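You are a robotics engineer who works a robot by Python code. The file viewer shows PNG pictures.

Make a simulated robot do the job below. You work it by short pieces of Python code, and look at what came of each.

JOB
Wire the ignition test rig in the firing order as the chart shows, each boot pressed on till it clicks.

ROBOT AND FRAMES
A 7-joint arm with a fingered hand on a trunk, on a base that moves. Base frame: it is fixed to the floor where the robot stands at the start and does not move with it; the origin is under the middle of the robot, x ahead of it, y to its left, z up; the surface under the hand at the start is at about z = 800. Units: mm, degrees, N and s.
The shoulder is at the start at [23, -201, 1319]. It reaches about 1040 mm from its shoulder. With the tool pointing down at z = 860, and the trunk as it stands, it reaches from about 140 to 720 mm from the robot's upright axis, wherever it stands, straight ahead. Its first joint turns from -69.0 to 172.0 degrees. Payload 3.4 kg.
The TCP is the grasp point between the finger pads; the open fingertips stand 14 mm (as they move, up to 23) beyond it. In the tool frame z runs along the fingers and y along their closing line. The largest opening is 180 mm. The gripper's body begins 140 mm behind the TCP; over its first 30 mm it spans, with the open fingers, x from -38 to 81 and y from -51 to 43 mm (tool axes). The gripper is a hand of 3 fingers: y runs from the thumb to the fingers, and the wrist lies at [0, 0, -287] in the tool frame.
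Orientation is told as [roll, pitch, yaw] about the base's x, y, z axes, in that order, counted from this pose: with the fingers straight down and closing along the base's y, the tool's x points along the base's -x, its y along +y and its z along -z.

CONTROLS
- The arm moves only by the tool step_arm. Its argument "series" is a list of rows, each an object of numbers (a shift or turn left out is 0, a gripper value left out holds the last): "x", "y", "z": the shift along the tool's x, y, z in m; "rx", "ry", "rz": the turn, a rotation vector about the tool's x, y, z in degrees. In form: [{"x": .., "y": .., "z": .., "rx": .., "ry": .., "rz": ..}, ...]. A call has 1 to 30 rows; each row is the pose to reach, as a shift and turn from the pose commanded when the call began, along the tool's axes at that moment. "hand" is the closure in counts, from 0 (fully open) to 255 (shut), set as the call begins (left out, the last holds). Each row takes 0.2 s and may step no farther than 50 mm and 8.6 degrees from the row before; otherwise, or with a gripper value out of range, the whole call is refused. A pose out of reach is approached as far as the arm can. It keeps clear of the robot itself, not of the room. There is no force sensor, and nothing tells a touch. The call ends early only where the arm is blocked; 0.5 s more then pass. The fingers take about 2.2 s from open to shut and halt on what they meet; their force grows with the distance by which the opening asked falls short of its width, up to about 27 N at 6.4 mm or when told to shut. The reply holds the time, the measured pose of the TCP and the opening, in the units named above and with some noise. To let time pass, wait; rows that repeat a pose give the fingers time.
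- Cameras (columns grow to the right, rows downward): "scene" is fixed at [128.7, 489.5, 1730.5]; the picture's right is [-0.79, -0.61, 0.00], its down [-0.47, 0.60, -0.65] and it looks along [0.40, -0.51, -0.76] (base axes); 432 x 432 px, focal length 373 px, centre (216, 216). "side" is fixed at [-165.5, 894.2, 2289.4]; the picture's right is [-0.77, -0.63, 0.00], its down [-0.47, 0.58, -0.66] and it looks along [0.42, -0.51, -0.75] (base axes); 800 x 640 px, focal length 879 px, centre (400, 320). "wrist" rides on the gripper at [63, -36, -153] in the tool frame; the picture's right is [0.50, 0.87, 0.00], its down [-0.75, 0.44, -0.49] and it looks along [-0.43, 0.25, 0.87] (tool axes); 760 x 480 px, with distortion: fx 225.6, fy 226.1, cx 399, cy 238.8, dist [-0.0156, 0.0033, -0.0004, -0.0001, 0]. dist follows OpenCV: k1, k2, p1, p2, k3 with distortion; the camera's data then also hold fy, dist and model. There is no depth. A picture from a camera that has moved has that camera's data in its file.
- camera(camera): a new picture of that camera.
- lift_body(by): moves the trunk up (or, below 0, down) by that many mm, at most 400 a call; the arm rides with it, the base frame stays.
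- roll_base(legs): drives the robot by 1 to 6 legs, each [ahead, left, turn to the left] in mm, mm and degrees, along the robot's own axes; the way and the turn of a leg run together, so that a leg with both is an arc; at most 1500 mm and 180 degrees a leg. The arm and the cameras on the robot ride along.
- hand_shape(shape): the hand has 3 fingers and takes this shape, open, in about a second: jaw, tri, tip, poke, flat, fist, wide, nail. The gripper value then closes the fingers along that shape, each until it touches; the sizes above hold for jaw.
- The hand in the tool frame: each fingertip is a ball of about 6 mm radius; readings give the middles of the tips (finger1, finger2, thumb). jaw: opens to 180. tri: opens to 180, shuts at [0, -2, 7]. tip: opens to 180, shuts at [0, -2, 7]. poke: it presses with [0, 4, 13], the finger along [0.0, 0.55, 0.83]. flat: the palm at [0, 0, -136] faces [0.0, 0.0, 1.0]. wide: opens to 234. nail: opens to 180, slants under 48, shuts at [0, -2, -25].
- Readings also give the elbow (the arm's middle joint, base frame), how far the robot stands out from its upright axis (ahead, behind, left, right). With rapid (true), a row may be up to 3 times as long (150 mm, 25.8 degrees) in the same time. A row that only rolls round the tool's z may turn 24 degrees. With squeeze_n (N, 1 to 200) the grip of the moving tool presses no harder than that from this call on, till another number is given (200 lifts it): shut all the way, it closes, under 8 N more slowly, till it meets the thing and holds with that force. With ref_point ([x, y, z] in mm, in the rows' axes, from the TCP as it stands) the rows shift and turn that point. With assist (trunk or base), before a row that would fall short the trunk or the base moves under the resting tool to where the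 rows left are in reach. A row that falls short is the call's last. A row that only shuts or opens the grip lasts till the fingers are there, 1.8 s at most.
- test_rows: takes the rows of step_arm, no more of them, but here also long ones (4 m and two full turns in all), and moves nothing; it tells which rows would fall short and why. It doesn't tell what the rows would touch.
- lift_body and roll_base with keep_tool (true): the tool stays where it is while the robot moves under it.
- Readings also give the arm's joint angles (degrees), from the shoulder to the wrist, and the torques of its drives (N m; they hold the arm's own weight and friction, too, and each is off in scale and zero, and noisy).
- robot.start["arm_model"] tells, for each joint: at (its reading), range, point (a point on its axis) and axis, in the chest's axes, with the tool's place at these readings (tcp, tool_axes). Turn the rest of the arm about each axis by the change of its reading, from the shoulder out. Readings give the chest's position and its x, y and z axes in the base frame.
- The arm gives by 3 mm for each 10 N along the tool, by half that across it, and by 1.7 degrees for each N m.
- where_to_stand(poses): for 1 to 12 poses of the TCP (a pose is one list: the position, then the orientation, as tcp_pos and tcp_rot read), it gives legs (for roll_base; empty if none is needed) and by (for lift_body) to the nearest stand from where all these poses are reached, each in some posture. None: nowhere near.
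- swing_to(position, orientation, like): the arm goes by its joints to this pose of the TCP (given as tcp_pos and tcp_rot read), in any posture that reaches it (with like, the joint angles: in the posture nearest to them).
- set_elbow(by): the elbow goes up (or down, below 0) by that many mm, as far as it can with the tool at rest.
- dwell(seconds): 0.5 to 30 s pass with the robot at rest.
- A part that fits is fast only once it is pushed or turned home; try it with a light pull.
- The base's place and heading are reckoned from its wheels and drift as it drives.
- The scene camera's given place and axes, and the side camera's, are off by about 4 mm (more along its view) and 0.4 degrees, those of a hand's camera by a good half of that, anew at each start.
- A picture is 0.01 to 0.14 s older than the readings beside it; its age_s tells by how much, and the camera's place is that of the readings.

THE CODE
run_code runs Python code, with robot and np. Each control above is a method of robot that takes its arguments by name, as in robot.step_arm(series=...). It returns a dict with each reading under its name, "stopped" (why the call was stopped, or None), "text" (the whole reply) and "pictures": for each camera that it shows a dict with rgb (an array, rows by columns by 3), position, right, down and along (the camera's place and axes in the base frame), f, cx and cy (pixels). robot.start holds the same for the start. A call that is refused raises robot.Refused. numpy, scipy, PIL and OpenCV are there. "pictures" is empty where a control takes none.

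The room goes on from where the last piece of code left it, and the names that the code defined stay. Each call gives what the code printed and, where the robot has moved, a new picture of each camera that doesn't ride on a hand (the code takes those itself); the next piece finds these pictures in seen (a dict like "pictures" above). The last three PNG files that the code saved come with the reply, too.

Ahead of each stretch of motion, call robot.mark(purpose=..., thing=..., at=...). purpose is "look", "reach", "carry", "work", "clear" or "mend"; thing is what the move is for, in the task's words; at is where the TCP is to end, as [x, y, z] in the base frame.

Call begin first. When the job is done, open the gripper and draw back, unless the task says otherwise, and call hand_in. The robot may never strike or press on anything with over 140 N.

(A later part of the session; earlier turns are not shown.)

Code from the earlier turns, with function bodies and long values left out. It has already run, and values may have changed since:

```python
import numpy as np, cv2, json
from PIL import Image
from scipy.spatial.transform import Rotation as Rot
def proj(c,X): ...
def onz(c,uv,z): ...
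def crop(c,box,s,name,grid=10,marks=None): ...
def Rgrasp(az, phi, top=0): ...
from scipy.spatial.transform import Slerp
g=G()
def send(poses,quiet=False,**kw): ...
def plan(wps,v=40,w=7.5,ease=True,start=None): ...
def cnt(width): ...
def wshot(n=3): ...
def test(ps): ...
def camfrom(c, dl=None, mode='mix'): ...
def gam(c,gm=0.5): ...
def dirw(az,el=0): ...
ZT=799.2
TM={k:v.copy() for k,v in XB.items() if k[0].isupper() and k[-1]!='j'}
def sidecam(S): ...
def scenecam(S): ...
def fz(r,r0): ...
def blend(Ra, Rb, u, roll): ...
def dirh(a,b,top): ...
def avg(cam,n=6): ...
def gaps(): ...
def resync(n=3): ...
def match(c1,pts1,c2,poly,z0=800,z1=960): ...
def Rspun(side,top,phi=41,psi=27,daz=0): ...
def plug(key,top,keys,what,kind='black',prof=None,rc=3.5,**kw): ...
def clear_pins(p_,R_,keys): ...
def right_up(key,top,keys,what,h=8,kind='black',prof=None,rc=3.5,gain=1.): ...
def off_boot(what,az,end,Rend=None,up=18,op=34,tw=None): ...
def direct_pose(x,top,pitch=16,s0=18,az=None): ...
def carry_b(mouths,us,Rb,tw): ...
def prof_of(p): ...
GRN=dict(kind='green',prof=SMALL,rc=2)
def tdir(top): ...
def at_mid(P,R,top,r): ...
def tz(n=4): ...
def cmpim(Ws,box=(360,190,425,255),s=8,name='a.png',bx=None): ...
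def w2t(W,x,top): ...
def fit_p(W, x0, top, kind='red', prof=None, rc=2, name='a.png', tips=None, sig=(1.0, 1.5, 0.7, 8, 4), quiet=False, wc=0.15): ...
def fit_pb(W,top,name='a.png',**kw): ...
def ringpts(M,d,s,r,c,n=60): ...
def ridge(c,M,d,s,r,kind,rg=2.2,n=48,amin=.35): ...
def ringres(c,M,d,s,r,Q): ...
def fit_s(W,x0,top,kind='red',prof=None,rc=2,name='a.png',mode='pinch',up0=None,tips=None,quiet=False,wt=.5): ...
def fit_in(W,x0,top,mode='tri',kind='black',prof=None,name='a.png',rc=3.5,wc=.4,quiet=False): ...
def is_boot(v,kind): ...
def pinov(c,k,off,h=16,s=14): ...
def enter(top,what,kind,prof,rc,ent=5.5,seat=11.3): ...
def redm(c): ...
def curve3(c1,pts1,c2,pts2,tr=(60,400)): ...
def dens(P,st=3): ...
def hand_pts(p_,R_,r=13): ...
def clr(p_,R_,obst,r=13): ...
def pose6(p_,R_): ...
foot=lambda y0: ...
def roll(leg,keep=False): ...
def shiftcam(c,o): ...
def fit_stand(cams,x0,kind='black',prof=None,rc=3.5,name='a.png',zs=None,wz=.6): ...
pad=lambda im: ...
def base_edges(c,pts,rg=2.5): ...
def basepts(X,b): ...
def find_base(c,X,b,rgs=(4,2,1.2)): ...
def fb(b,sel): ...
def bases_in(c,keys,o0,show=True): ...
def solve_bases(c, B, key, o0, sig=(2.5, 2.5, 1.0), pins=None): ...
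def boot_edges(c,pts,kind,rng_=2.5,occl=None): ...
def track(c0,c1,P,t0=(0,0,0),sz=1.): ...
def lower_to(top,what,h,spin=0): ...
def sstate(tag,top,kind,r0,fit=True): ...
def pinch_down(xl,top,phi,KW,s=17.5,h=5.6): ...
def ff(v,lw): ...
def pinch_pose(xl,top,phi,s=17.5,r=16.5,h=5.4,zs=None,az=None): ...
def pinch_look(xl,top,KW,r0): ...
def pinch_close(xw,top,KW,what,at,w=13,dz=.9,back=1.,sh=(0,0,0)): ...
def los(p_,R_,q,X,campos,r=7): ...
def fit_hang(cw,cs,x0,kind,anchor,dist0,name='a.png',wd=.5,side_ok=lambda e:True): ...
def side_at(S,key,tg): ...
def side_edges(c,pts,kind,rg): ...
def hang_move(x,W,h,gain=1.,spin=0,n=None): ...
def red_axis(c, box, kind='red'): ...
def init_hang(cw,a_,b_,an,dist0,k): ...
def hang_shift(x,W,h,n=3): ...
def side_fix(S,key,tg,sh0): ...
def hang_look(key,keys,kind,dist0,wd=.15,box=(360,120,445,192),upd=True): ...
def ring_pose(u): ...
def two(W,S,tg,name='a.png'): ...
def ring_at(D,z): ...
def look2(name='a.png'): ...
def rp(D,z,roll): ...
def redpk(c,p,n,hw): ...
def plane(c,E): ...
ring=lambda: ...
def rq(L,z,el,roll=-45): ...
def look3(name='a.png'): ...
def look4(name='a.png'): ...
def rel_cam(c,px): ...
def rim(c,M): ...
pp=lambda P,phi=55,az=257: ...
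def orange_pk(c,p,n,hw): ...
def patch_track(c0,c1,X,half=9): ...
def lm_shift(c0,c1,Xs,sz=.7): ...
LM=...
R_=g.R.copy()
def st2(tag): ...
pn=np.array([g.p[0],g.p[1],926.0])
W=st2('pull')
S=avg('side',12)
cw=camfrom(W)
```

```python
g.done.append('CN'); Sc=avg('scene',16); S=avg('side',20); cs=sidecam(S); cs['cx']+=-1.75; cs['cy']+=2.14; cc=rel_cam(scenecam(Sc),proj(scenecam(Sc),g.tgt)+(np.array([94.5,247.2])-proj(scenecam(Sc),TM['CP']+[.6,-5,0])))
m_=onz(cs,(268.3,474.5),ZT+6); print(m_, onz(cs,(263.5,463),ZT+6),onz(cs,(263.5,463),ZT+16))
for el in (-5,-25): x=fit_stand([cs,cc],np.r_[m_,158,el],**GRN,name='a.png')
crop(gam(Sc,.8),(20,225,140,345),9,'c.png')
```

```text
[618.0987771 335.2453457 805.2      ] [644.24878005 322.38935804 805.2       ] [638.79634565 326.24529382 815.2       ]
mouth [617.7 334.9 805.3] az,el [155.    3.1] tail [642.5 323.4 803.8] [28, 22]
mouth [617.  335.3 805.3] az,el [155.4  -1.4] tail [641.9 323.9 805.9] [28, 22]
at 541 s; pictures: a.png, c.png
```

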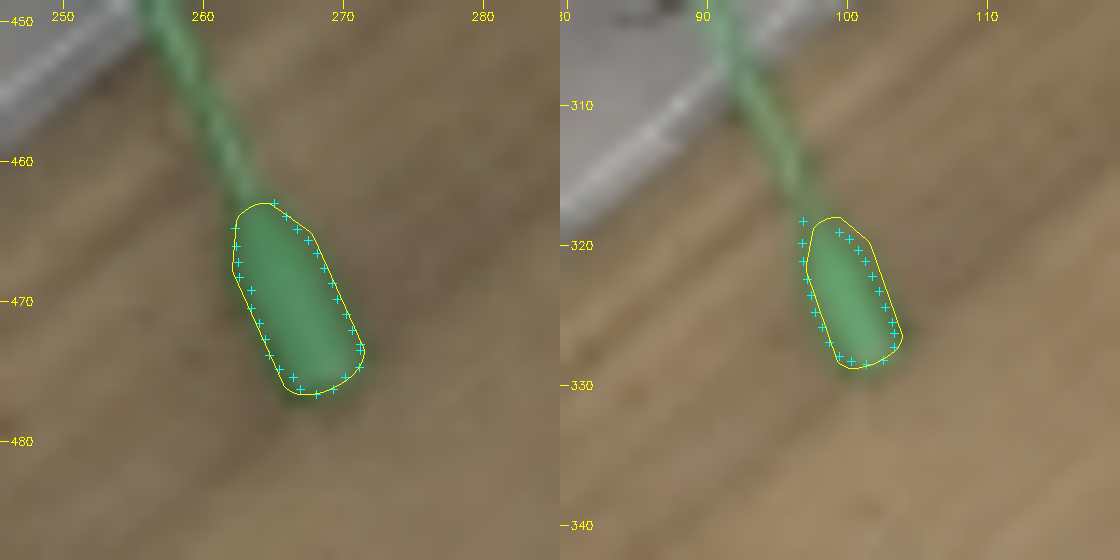

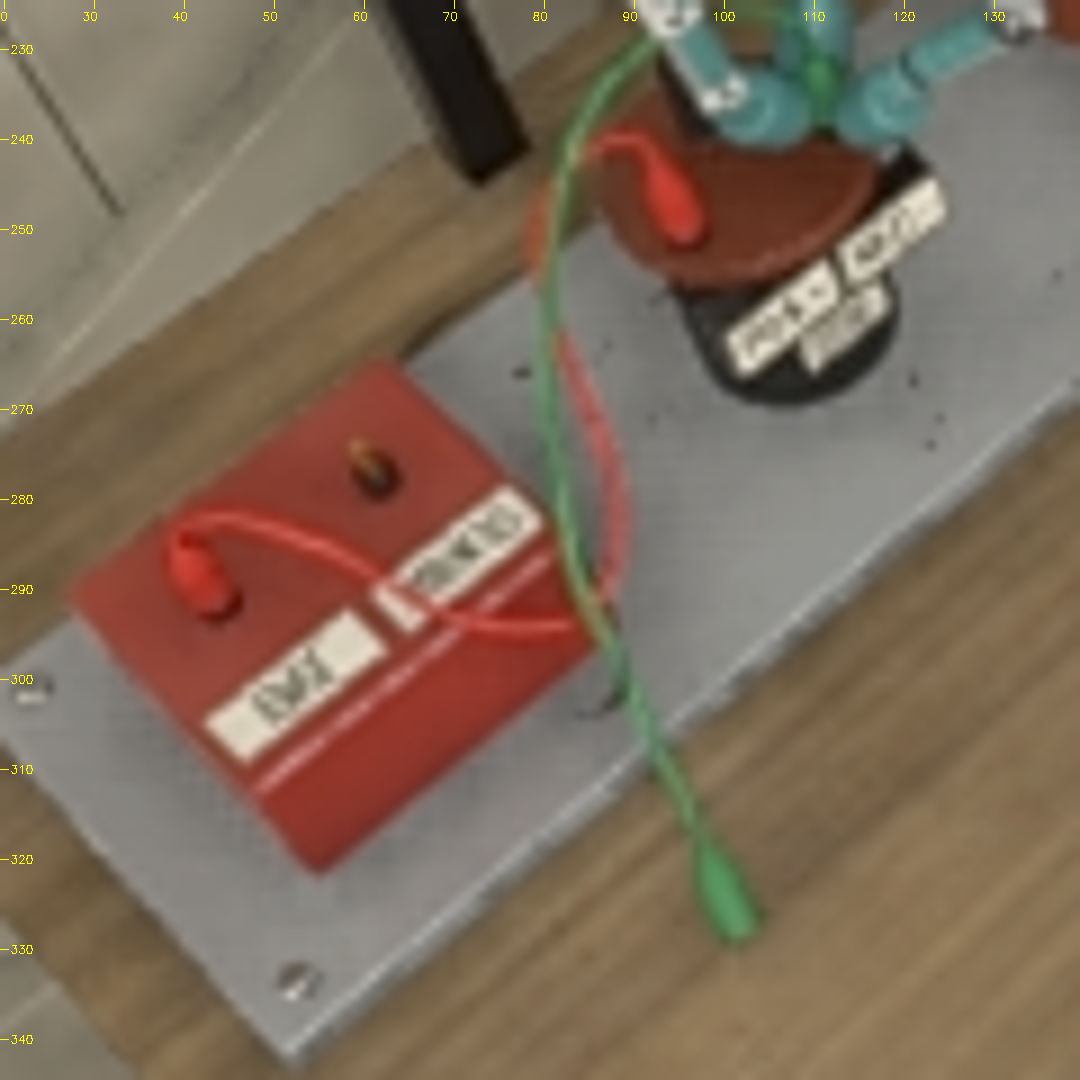

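```python
wp=[(430,242),(455,238),(504,204),(520,175),(524,140),(518,110),(511,80),(500,50),(484,25),(465,3)]
sp=[(278,343),(272,339),(262,343),(254,350),(248,362),(245,375),(243.5,392),(243.5,408),(245,420),(249,431),(254,443),(259,454),(263,462)]
C=curve3(cw,wp,cs,sp,(100,400)); print(C.round(1))
rp_=[(470,175),(500,175),(520,155),(515,112),(480,85),(466,50),(485,18),(540,10),(600,18),(640,24)]; rs_=[(258,361),(254,357.5),(247,363),(242,372),(243,385),(248,398),(251,412),(249,426),(240,430),(228,426),(215,418),(200,411),(192,413)]
Cr=curve3(cw,rp_,cs,rs_,(100,400)); print(Cr.round(1))
```

```text
[[744.7 168.4 968.4   0. ]
 [750.6 180.7 973.8   0.2]
 [743.1 209.4 987.3   0.1]
 [744.8 226.9 977.4   0.1]
 [742.7 245.4 960.3   0. ]
 [737.3 260.4 940.9   0.1]
 [728.4 274.7 922.5   0.1]
 [716.9 289.6 900.1   0. ]
 [703.5 302.  874.5   0. ]
 [687.  310.3 850.2   0.1]]
[[745.1 214.9 944.8   0. ]
 [751.7 226.  957.4   0.3]
 [735.1 231.2 977.6   0. ]
 [799.5 320.3 832.5   0. ]
 [725.7 269.7 895.7   0.1]
 [715.4 302.7 835.1   0. ]
 [704.1 315.  857.6   0.1]
 [723.6 337.2 882.1   0.1]
 [713.1 284.  974.9   0. ]
 [769.6 370.2 916.4   0. ]]
at 541 s; pictures: none, as the robot has not moved
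```

```python
GW=np.vstack([[TM['CN']+[0,-5,18]],C[:,:3],[[660,320,828.],[640,326,818.]]]); g.ob['G']=(dens(GW),2)
g.ob['Rw']=(dens(np.array([[745,215,940],[750,228,957],[748,250,940],[726,270,896],[706,296,862],[704,318,860],[724,337,882],[752,360,915],[772,372,915],[775,373,900.]])),2)
xs=np.array([619.,334,ZT+5.5,156,-28]); pg,Rg=direct_pose(xs,1,pitch=36,s0=15,az=160); ph=pg-Rg[:,2]*42+[0,0,4]
Ra=g.R.copy(); pn=np.array([g.p[0],g.p[1],926.5]); h=dirw(200); tw=np.degrees(Rot.from_matrix(Ra.T@Rg).as_rotvec()[2]); print(tw,ph)
w1=[(pn+h*6+[0,0,10],Ra),(pn+h*36+[0,0,24],Ra),(np.array([645.,175,960]),blend(Ra,Rg,(.15,.25),tw)),(np.array([612.,255,935]),blend(Ra,Rg,(.6,.75),tw)),(np.array([630.,315,885]),blend(Ra,Rg,(.95,1),tw)),(ph,Rg)]
ps=plan(w1,30,7.5,start=(pn,Ra)); obs_={k:g.ob[k] for k in('K','HT','G','Rw')}
for a in ps: print(clr(*a,obs_,19))
print(clr(pg,Rg,obs_,17)); r=test(ps+[(pg,Rg)])
```

```text
-76.94421191277826 [651.2839639  321.26643654 859.78298171]
{'K': (5.5, 'p'), 'HT': (16.9, '1'), 'G': (0.9, '1'), 'Rw': (19.3, '1')}
{'K': (28.9, '2'), 'HT': (45.2, '1'), 'G': (19.2, '1'), 'Rw': (43.1, '1')}
{'K': (39.7, '2'), 'HT': (69.1, '2'), 'G': (34.9, '2'), 'Rw': (60.8, '1')}
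{'K': (50.1, '2'), 'HT': (78.9, '2'), 'G': (45.8, '2'), 'Rw': (79.7, '1')}
{'K': (56.1, '2'), 'HT': (84.8, '2'), 'G': (52.7, '2'), 'Rw': (80.5, '2')}
{'K': (59.3, '2'), 'HT': (87.1, '2'), 'G': (55.9, '2'), 'Rw': (77.4, '2')}
{'K': (64.7, '2'), 'HT': (89.0, '2'), 'G': (59.6, '2'), 'Rw': (75.3, '2')}
{'K': (72.3, '2'), 'HT': (93.0, '2'), 'G': (56.8, '2'), 'Rw': (73.4, '2')}
{'K': (82.3, '2'), 'HT': (98.7, '2'), 'G': (55.8, '2'), 'Rw': (73.3, '2')}
{'K': (94.2, '2'), 'HT': (105.3, '2'), 'G': (58.9, '2'), 'Rw': (73.0, '2')}
{'K': (98.1, 'p'), 'HT': (113.5, '2'), 'G': (62.4, '2'), 'Rw': (74.9, '2')}
{'K': (96.3, 'p'), 'HT': (122.0, '2'), 'G': (60.0, '2'), 'Rw': (71.9, '2')}
{'K': (93.8, 'p'), 'HT': (124.9, 't'), 'G': (52.6, '2'), 'Rw': (65.1, '2')}
{'K': (90.4, 'p'), 'HT': (110.5, 't'), 'G': (45.0, '2'), 'Rw': (48.6, '2')}
{'K': (85.6, 'p'), 'HT': (97.8, 't'), 'G': (31.2, '2'), 'Rw': (31.6, '2')}
{'K': (80.1, 'p'), 'HT': (89.1, 't'), 'G': (20.7, '2'), 'Rw': (15.6, '2')}
{'K': (77.1, 'p'), 'HT': (85.0, 't'), 'G': (15.9, '2'), 'Rw': (7.6, '2')}
{'K': (76.3, 'p'), 'HT': (85.0, 'p'), 'G': (9.6, '2'), 'Rw': (9.1, '2')}
every row is in reach
fingertips at the last pose, as now bent (base frame): [[626.0, 333.0, 816.0], [637.0, 336.0, 812.0], [634.0, 320.0, 811.0]]
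at 541 s; pictures: scene, side
```

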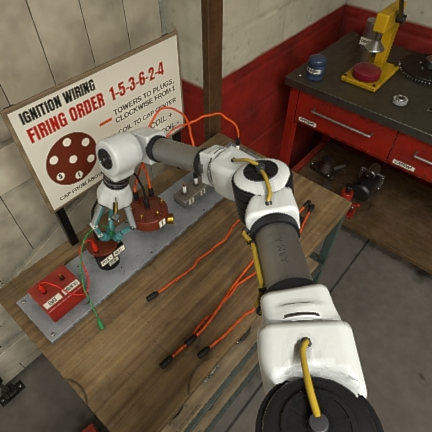

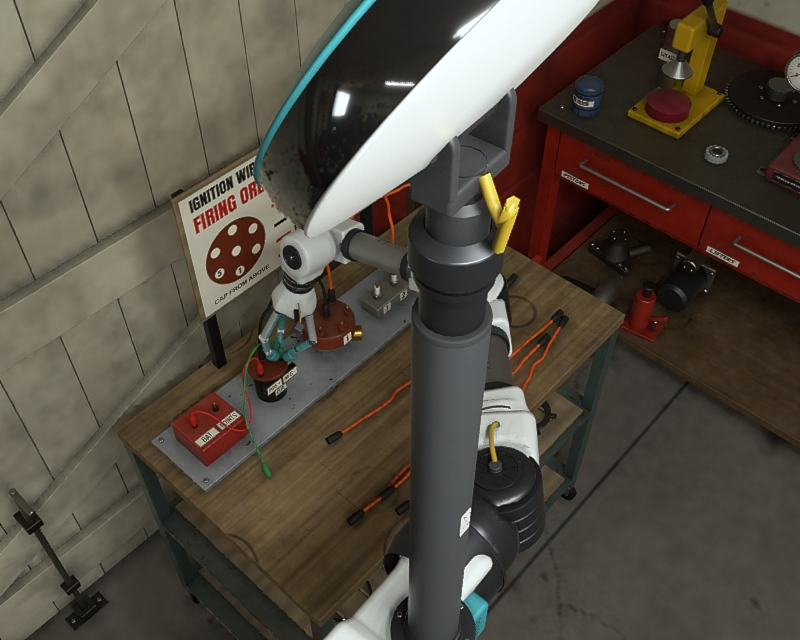

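```python
ps=plan(w1[:3]+[(np.array([615.,268,915]),blend(Ra,Rg,(.68,.82),tw))],30,7.5,start=(pn,Ra))
robot.mark(purpose="clear",thing="green wire",at=list((pn+h*36+[0,0,24]).round())); send([(pn,Ra),(pn,Ra)],hand=cnt(24),squeeze_n=8,quiet=True); send(ps[:3],quiet=True)
robot.mark(purpose="reach",thing="green wire's other boot",at=list(pg.round())); send(ps[3:])
W=wshot(5); S=avg('side',12); cw=camfrom(W); cs=sidecam(S); cs['cx']+=-1.75; cs['cy']+=2.14; Image.fromarray(W['rgb']).resize((1520,960),Image.BICUBIC).save('b.png'); xs=fit_stand([cw,cs],xs,**GRN,name='a.png')
```

```text
t 546.0 pos [615.6 269.  914.8] err [ 0.6  1.  -0.2] rot [ 0.3 -0.1  0.1] w 24.5 stop None
  q [79.5, 50.7, -95.6, 65.6, -78.4, 84.8, 107.5] tau [25.05, 1.85, 8.98, 1.47, 1.23, -0.03, 0.12] elbow [350.1, 111.6, 1276.0] tips [[16.0, 10.4, 6.6], [-16.0, 8.8, 6.5], [0.5, -19.8, 6.7]] chest [77.8, 585.9, 1331.7]
mouth [618.5 337.5 803.6] az,el [147.6 -38.8] tail [636.5 326.1 820.7] [36, 28]
at 546 s; pictures: scene, side, b.png, a.png
```

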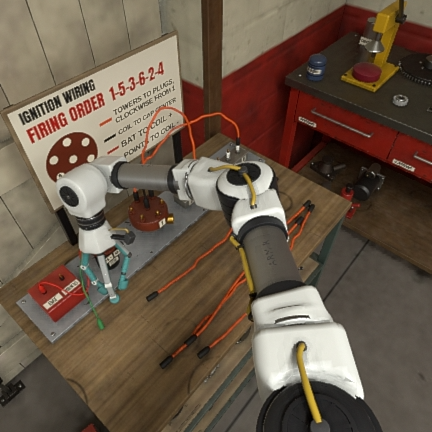

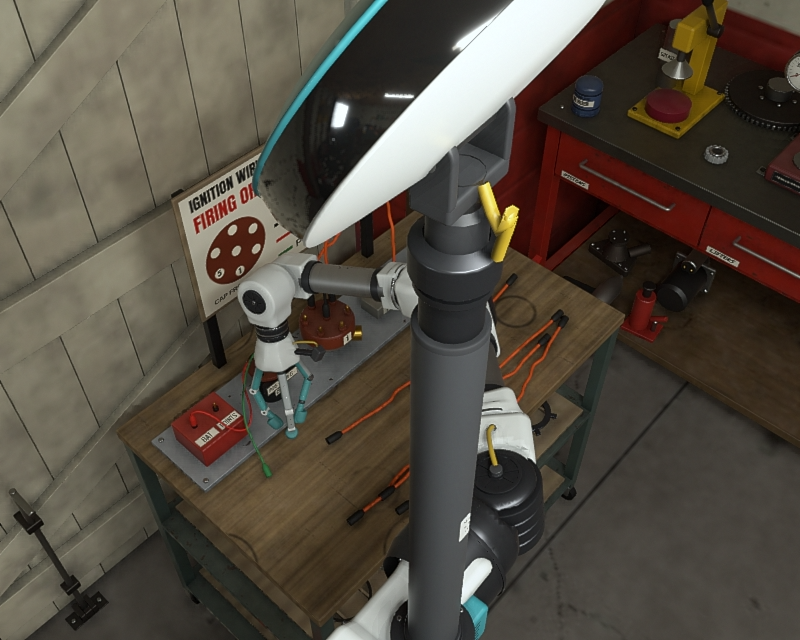

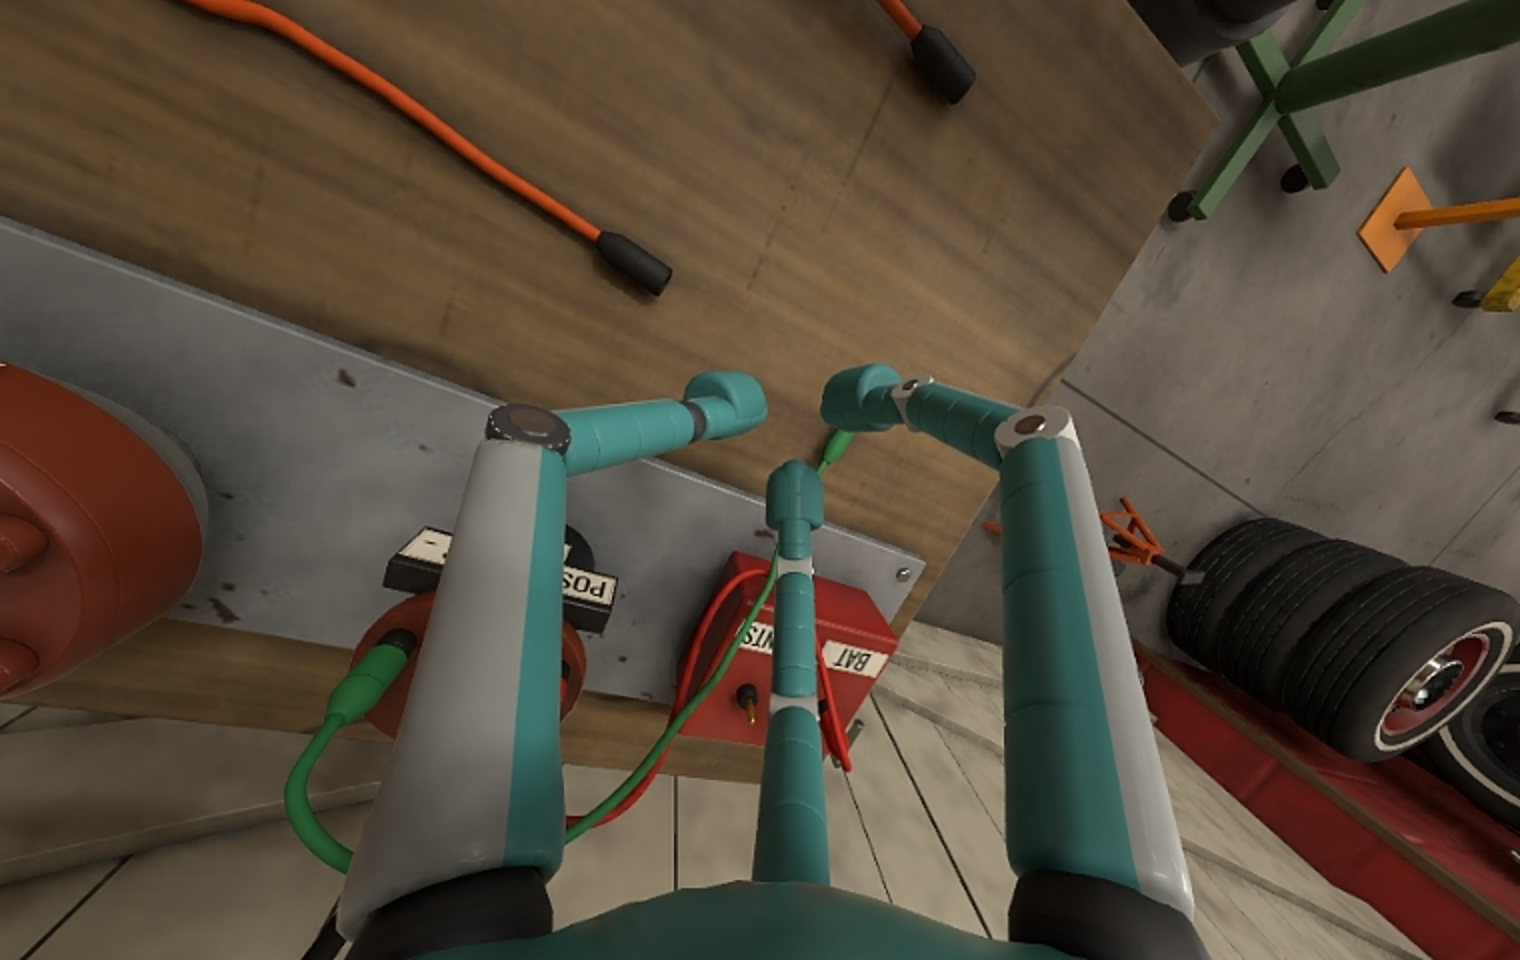

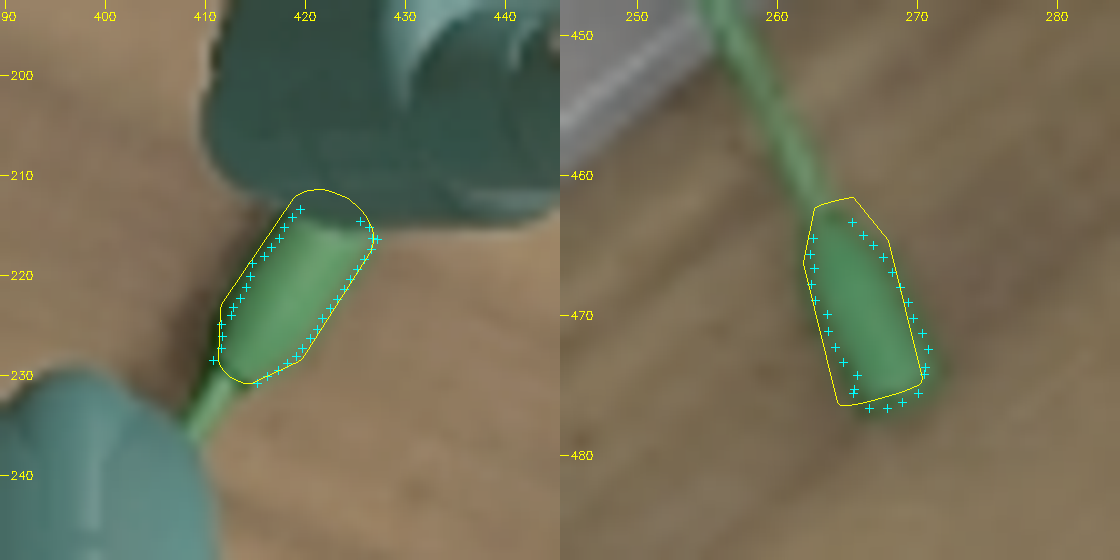

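```python
xs=np.array([617.5,336,ZT+5.7,155,-20]); pg,Rg=direct_pose(xs,1,pitch=40,s0=15,az=158); ph=pg-Rg[:,2]*14+[0,0,24]
ps=plan([(np.array([624.,310,885]),blend(g.R,Rg,.75,-12)),(ph,Rg)],24,7); print([min(v[0] for v in clr(*a,obs_,19).values()) for a in ps]); send(ps)
W1=W; cw1=cw; W=wshot(5); cw=camfrom(W); Image.fromarray(W['rgb']).resize((1520,960),Image.BICUBIC).save('b.png'); xs=fit_stand([cw,cw1],xs,**GRN,name='a.png')
```

```text
[49.6, 44.0, 37.3, 22.7, 12.0, 8.0]
t 547.6 pos [640.5 328.  850.7] err [ 0.5  1.9 -1.5] rot [ 0.1 -0.  -0. ] w 24.5 stop None
  q [72.6, 25.3, -97.4, 25.2, -73.0, 97.1, 79.6] tau [29.83, 3.14, 5.27, 1.21, 1.11, 0.06, 0.15] elbow [432.7, 251.6, 1219.6] tips [[16.0, 10.4, 6.6], [-16.0, 8.8, 6.5], [0.5, -19.8, 6.7]] chest [78.1, 587.7, 1330.5]
mouth [616.  337.4 804.4] az,el [156.9 -24.5] tail [638.9 327.7 815.7] [44, 33]
at 548 s; pictures: scene, side, b.png, a.png
```

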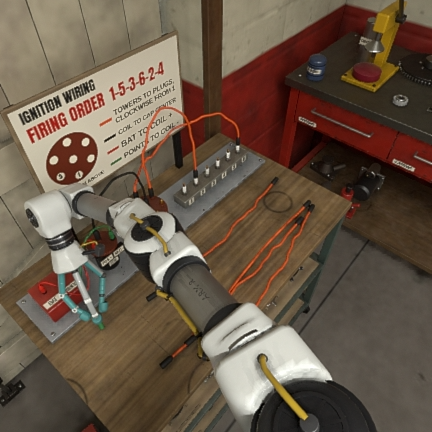

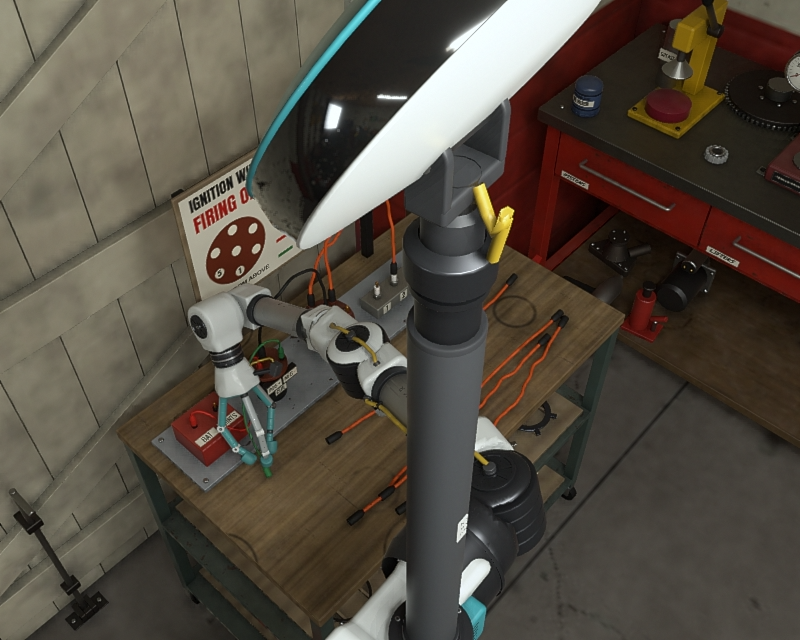

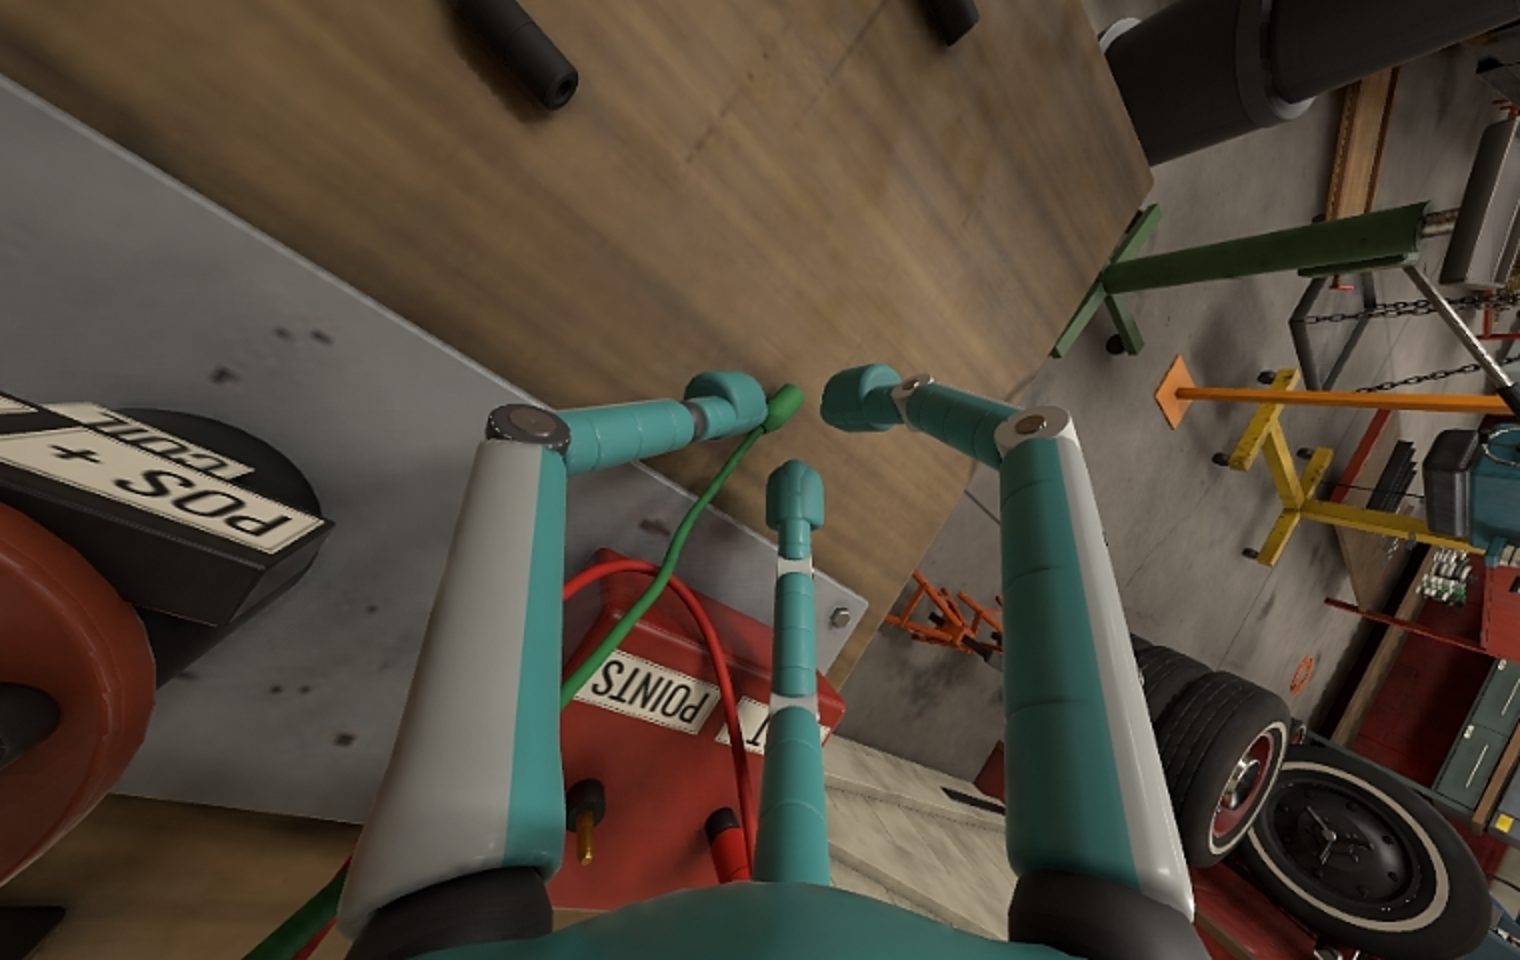

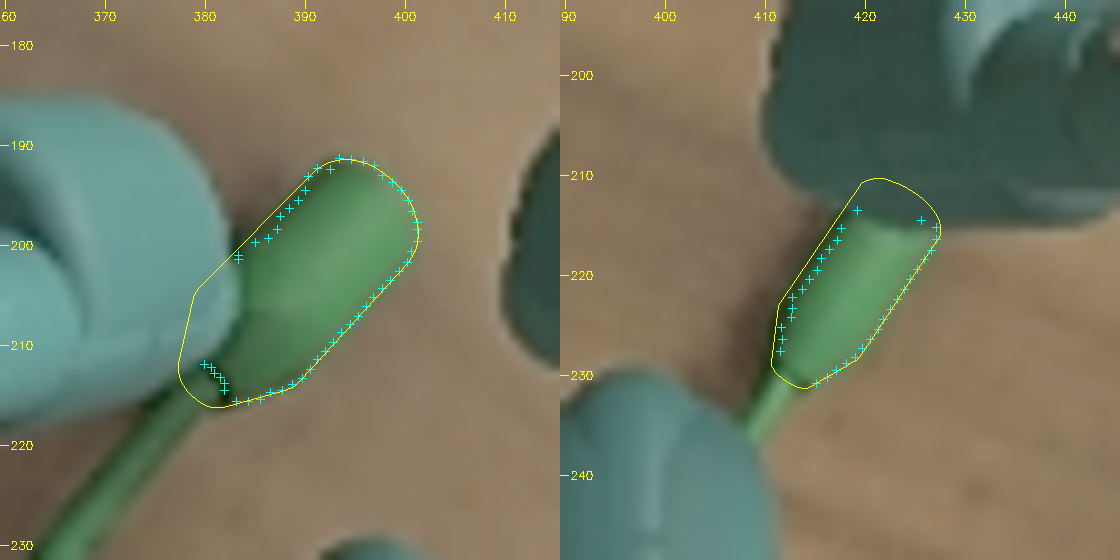

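```python
eo=(W['tp']-W['cp'])/2; pg,Rg=direct_pose(xs,1,pitch=31,s0=15); pg=pg-eo*[1,1,0]; print(clr(pg,Rg,obs_,16),hand_pts(pg,Rg,16)[:,2].min()-ZT); d0=g.p-pg; Sf=Slerp([0,1],Rot.from_matrix([g.R,Rg])); r0=g.last
send([(pg+d0*[a**1.5,a**1.5,a],Sf(1-a*a).as_matrix()) for a in (.8,.52,.27,.1,0)],hand=cnt(20)); W=wshot(4); cw=camfrom(W); x=fit_stand([cw],xs,**GRN,name='a.png'); b=w2t(W,x,1); M_,d_=b[:3],dirh(b[3],b[4],1); tp=np.array(g.last['fingertips']); rv=(tp-M_)-np.outer((tp-M_)@d_,d_)
print(b.round(1),'s',(-(tp-M_)@d_).round(1),'dist',np.linalg.norm(rv,axis=1).round(1),'centre',rv.mean(0).round(1),'F',fz(g.last,r0).round(1))
```

```text
{'K': (50.1, 'p'), 'HT': (61.6, 'p'), 'G': (-9.4, 'p'), 'Rw': (-4.6, '2')} 6.864134425777138
t 548.8 pos [638.2 329.5 834.7] err [ 6.3 -0.1 18.3] rot [-0.5 -1.4  0.5] w 20.3 stop None
  q [70.2, 14.5, -125.2, 2.7, -45.6, 101.2, 68.1] tau [30.26, 2.21, 2.92, -1.94, 0.91, -0.11, 0.23] elbow [439.4, 316.7, 1185.1] tips [[13.8, 8.4, 7.0], [-14.1, 8.4, 6.0], [0.5, -16.2, 6.5]] chest [76.4, 587.9, 1330.9]
mouth [615.7 333.1 804.1] az,el [153.7 -28.2] tail [637.3 322.4 817.1] [46]
[ 6.  -1.4 28.4 28.6  3.1] s [12.9 24.6 25.6] dist [21.2 19.9  8.7] centre [ 2.2  7.6 -3.5] F [-1.5  3.4 -2.1]
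at 549 s; pictures: scene, side, a.png
```

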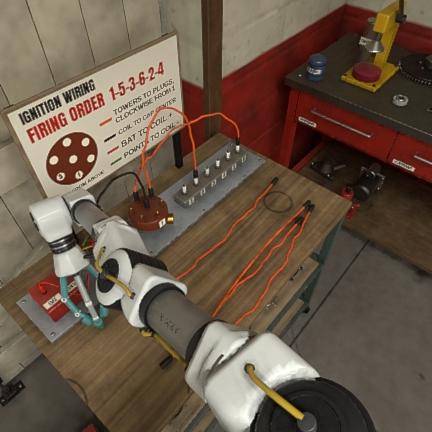

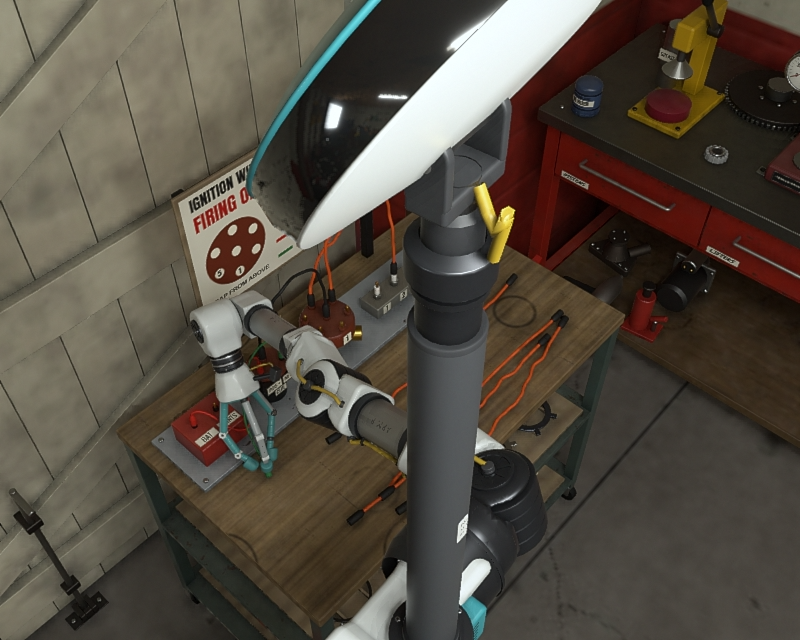

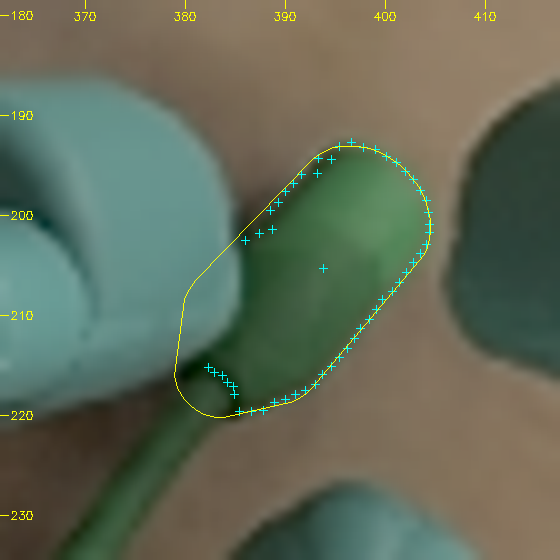

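```python
r=robot.lift_body(by=-70,keep_tool=True); g.last=r; print(r['stopped'],r['tcp_pos'],r['joint angles'],r['elbow']); resync(4)
W=wshot(4); cw=camfrom(W); x=fit_stand([cw],x,**GRN,name='a.png'); Image.fromarray(W['rgb']).resize((1520,960),Image.BICUBIC).save('b.png'); print(g.p,W['tp'])
```

```text
None [635.6, 329.4, 836.7] [83.6, 28.3, -119.4, 34.3, -52.5, 96.1, 82.2] [440.4, 227.6, 1196.6]
resync [-1.2  3.4  0.5]
mouth [616.  338.9 804.7] az,el [156.6 -24.3] tail [638.9 329.  815.9] [45]
[635.01974422 331.121596   836.12619698] [635.6 329.4 836.7]
at 551 s; pictures: scene, side, a.png, b.png
```

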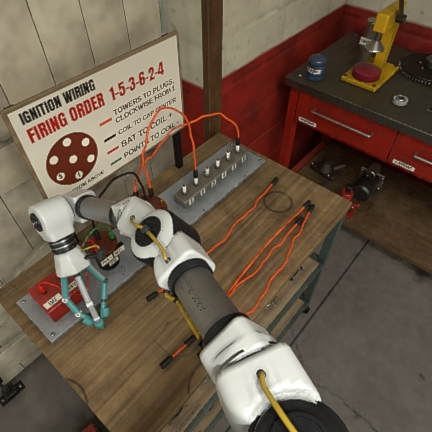

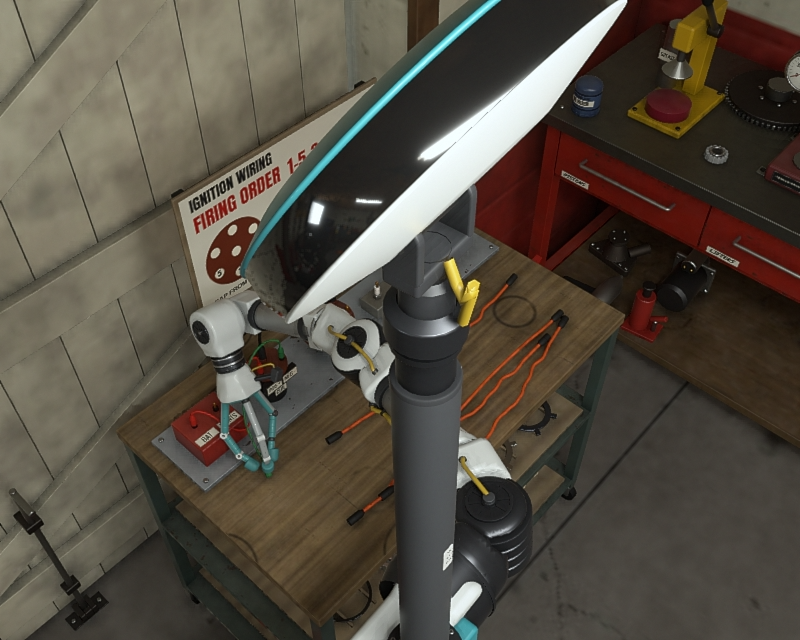

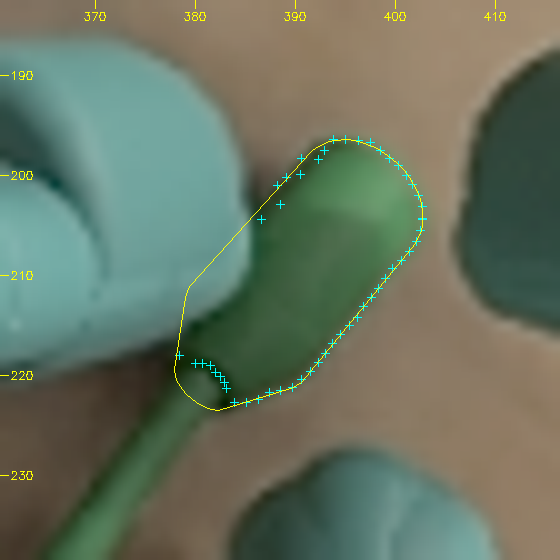

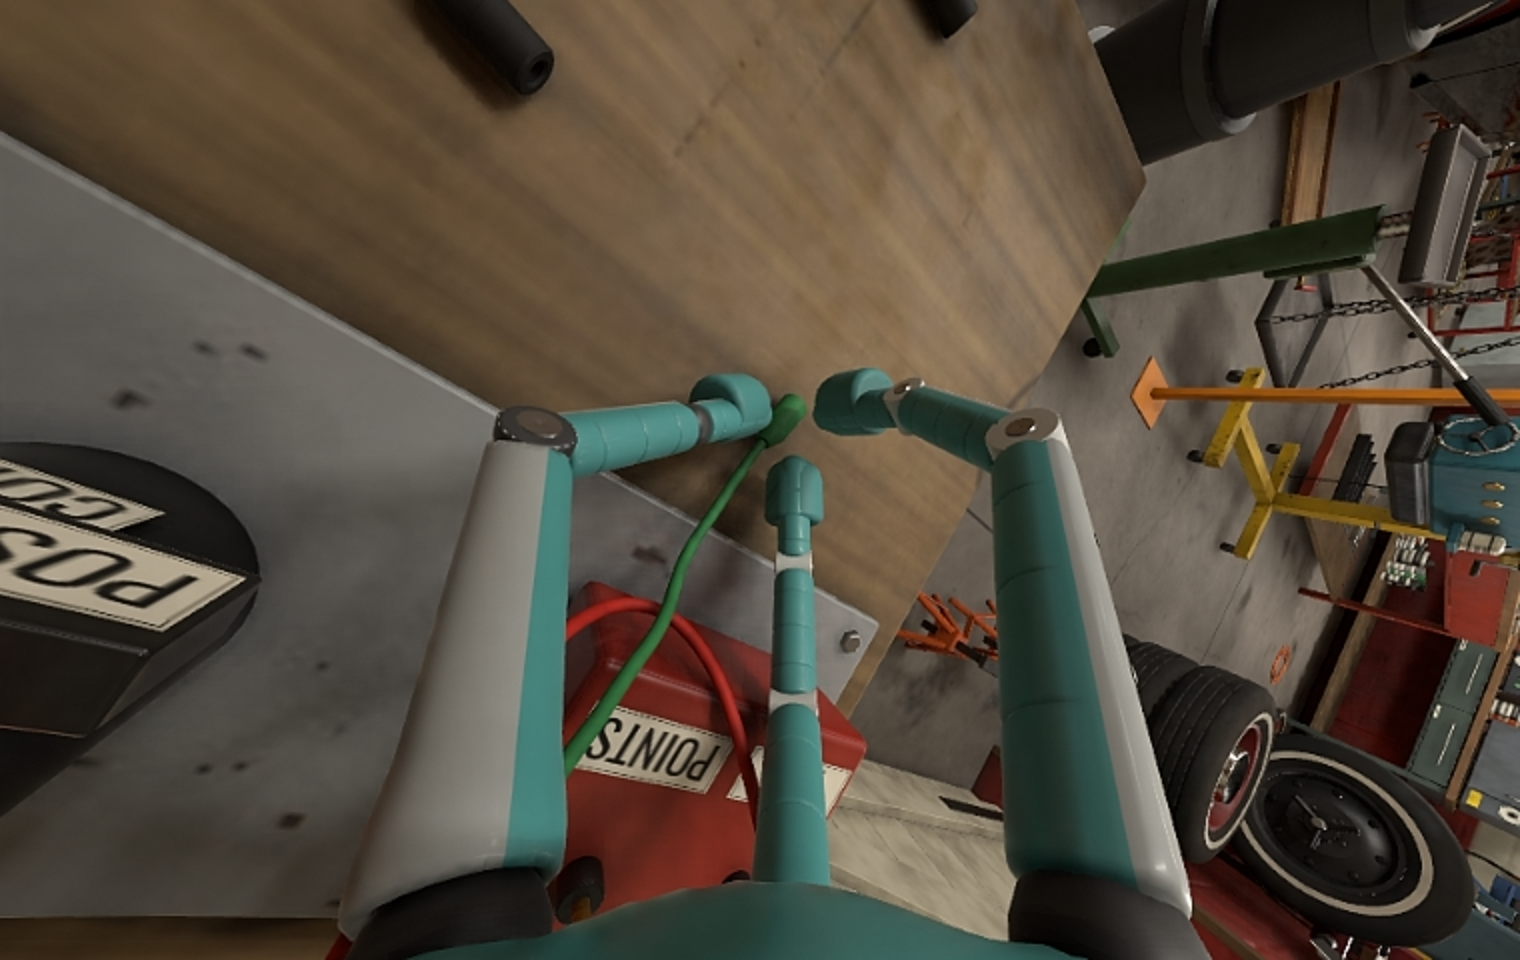

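```python
xs=x.copy(); eo=(W['tp']-W['cp'])/2; pg,Rg=direct_pose(xs,1,pitch=35,s0=15.5,az=158); pg=pg-eo*[1,1,0]; print(clr(pg,Rg,obs_,16),hand_pts(pg,Rg,16)[:,2].min()-ZT); d0=g.p-pg; Sf=Slerp([0,1],Rot.from_matrix([g.R,Rg])); r0=g.last
ps=[(pg+d0*[a**1.5,a**1.5,a],Sf(1-a*a).as_matrix()) for a in (.72,.4,.14,0)]; r=test(ps)
def around(xs,top,KW):
    W=wshot(4); cw=camfrom(W); x=fit_stand([cw],xs,**KW,name='a.png'); b=w2t(W,x,top); M_,d_=b[:3],dirh(b[3],b[4],top); tp=np.array(g.last['fingertips']); rv=(tp-M_)-np.outer((tp-M_)@d_,d_)
    print(b.round(1),'s',(-(tp-M_)@d_).round(1),'dist',np.linalg.norm(rv,axis=1).round(1),'centre',rv.mean(0).round(1),'F',fz(g.last,r0).round(1)); return W,x,b
if 'every row' in r['text']: send(ps); W,x,b=around(xs,1,GRN)
```

```text
{'K': (65.2, 'p'), 'HT': (75.9, 'p'), 'G': (1.6, 'p'), 'Rw': (3.9, '2')} 7.740557059806861
every row is in reach
fingertips at the last pose, as now bent (base frame): [[615.0, 338.0, 818.0], [640.0, 343.0, 806.0], [629.0, 317.0, 806.0]]
t 552.3 pos [632.5 331.5 818.6] err [ 0.5 -1.3  1.6] rot [-0.  -0.1 -0.3] w 20.5 stop None
  q [83.3, 29.5, -119.4, 38.1, -54.0, 92.0, 83.7] tau [27.1, -0.76, 5.98, -0.45, 1.14, -0.37, 0.01] elbow [434.2, 222.5, 1198.6] tips [[13.8, 8.4, 7.0], [-14.1, 8.4, 6.0], [0.5, -16.2, 6.5]] chest [82.8, 587.0, 1265.1]
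mouth [615.7 339.3 804.1] az,el [158.  -23.7] tail [639.  329.9 815.1] [45]
[ 7.2  4.5 20.9 35.7 -0.3] s [ 6.9 21.8 21.1] dist [14.4 14.7 15.4] centre [ 1.3  0.4 -1. ] F [ 0.1 -1.6  4.1]
at 552 s; pictures: scene, side, a.png
```

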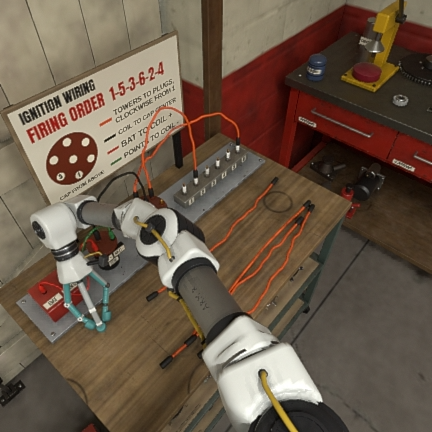

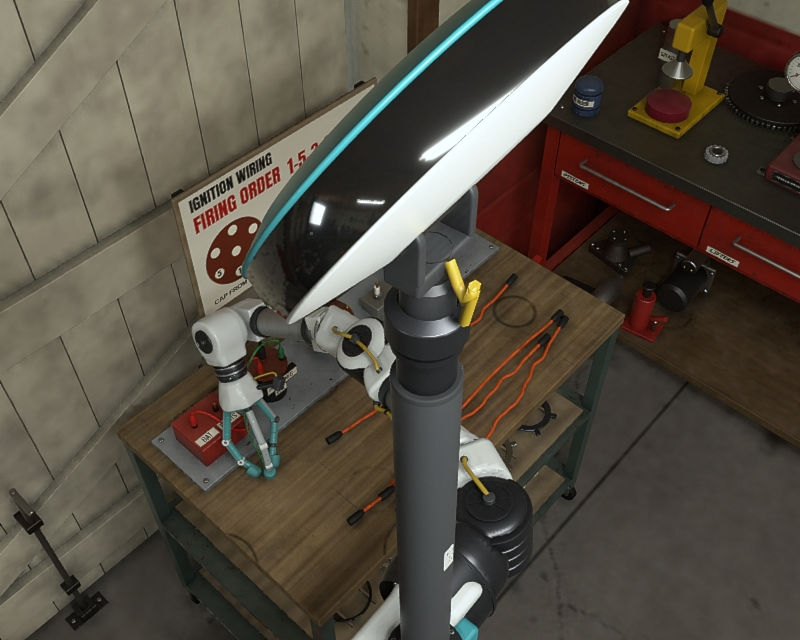

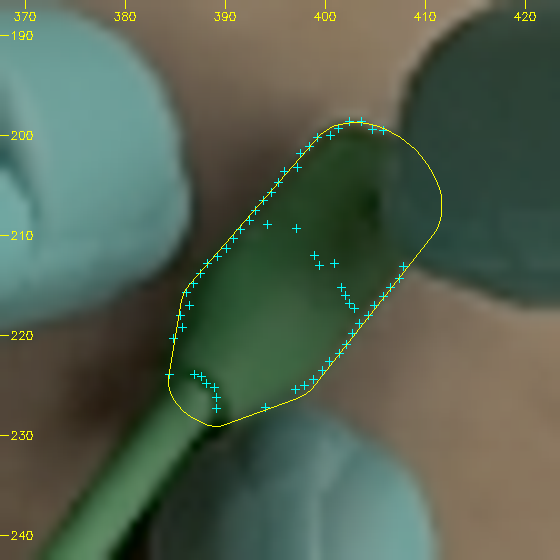

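```python
p0=g.p+dirw(158)*1.0; R_=g.R.copy(); g.top=1; send([(p0,R_)]*3,hand=255,squeeze_n=8,quiet=True); print(g.last['gripper_width'])
robot.mark(purpose="carry",thing="green wire's other boot",at=list((TM['PTS']+[0,0,10]).round()))
ps=[(p0+[dx,dy,z],Rgrasp(158+da,59.3+dp,1)) for dx,dy,z,dp,da in ((0,0,3,0,0),(0,0,10,1,0),(1,1,26,5,1),(4,2,48,11,3),(9,3,72,18,5),(14,3,90,23,6))]; r=test(ps)
if 'every row' in r['text']:
    send(ps); W=wshot(4); cw=camfrom(W); res=[]
    for pch in (35,25,15):
        x0=np.r_[b[:3]*[pch/35,pch/35,1],pch,0]; im=fit_s(W,x0,1,'green',mode='tri',name=None); res.append((g.rms-g.ne*.004,g.bx.copy()))
    im=fit_s(W,min(res,key=lambda a:a[0])[1],1,'green',mode='tri',name='a.png'); print(gaps(),g.last['gripper_width']); Image.fromarray(W['rgb']).resize((1520,960),Image.BICUBIC).save('b.png')
```

```text
13.6
every row is in reach
fingertips at the last pose, as now bent (base frame): [[633.0, 338.0, 901.0], [651.0, 343.0, 900.0], [647.0, 324.0, 900.0]]
t 555.1 pos [644.5 335.7 907.2] err [-0.6 -0.5  0.2] rot [0.2 0.1 0. ] w 14.6 stop None
  q [101.4, 43.1, -119.1, 74.9, -71.3, 76.3, 101.3] tau [26.59, -3.61, 9.31, 0.08, 1.24, -0.06, 0.04] elbow [390.0, 144.5, 1300.0] tips [[8.6, 5.0, 5.9], [-10.3, 5.9, 5.4], [0.7, -10.4, 5.9]] chest [83.0, 586.6, 1265.0]
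M [ 8.51  2.55 21.19] p,y [34.9 -7.7] sd [0.8 0.4 0.6 2.4 1.6] n 17 12 7 rms 0.22 s [12.  22.8 19. ] dist [ 9.8  9.8 10.2] up [ 9.8 -3.  -2.1]
M [ 8.63  2.46 21.16] p,y [35.1 -8. ] sd [0.8 0.4 0.6 2.4 1.6] n 17 11 7 rms 0.24 s [12.  22.9 18.9] dist [ 9.8  9.8 10.1] up [ 9.8 -2.9 -2.1]
M [ 8.52  2.3  21.16] p,y [34.6 -8.2] sd [0.8 0.4 0.6 2.3 1.6] n 18 12 7 rms 0.24 s [12.  22.8 18.8] dist [ 9.8  9.8 10.1] up [ 9.8 -3.  -2.1]
M [ 8.38  2.58 21.17] p,y [34.6 -7.4] sd [0.8 0.4 0.6 2.4 1.6] n 16 12 7 rms 0.21 s [11.9 22.6 18.9] dist [ 9.8  9.8 10.1] up [ 9.8 -3.  -2.1]
[105. 150. 105.] 14.6
at 555 s; pictures: scene, side, a.png, b.png
```

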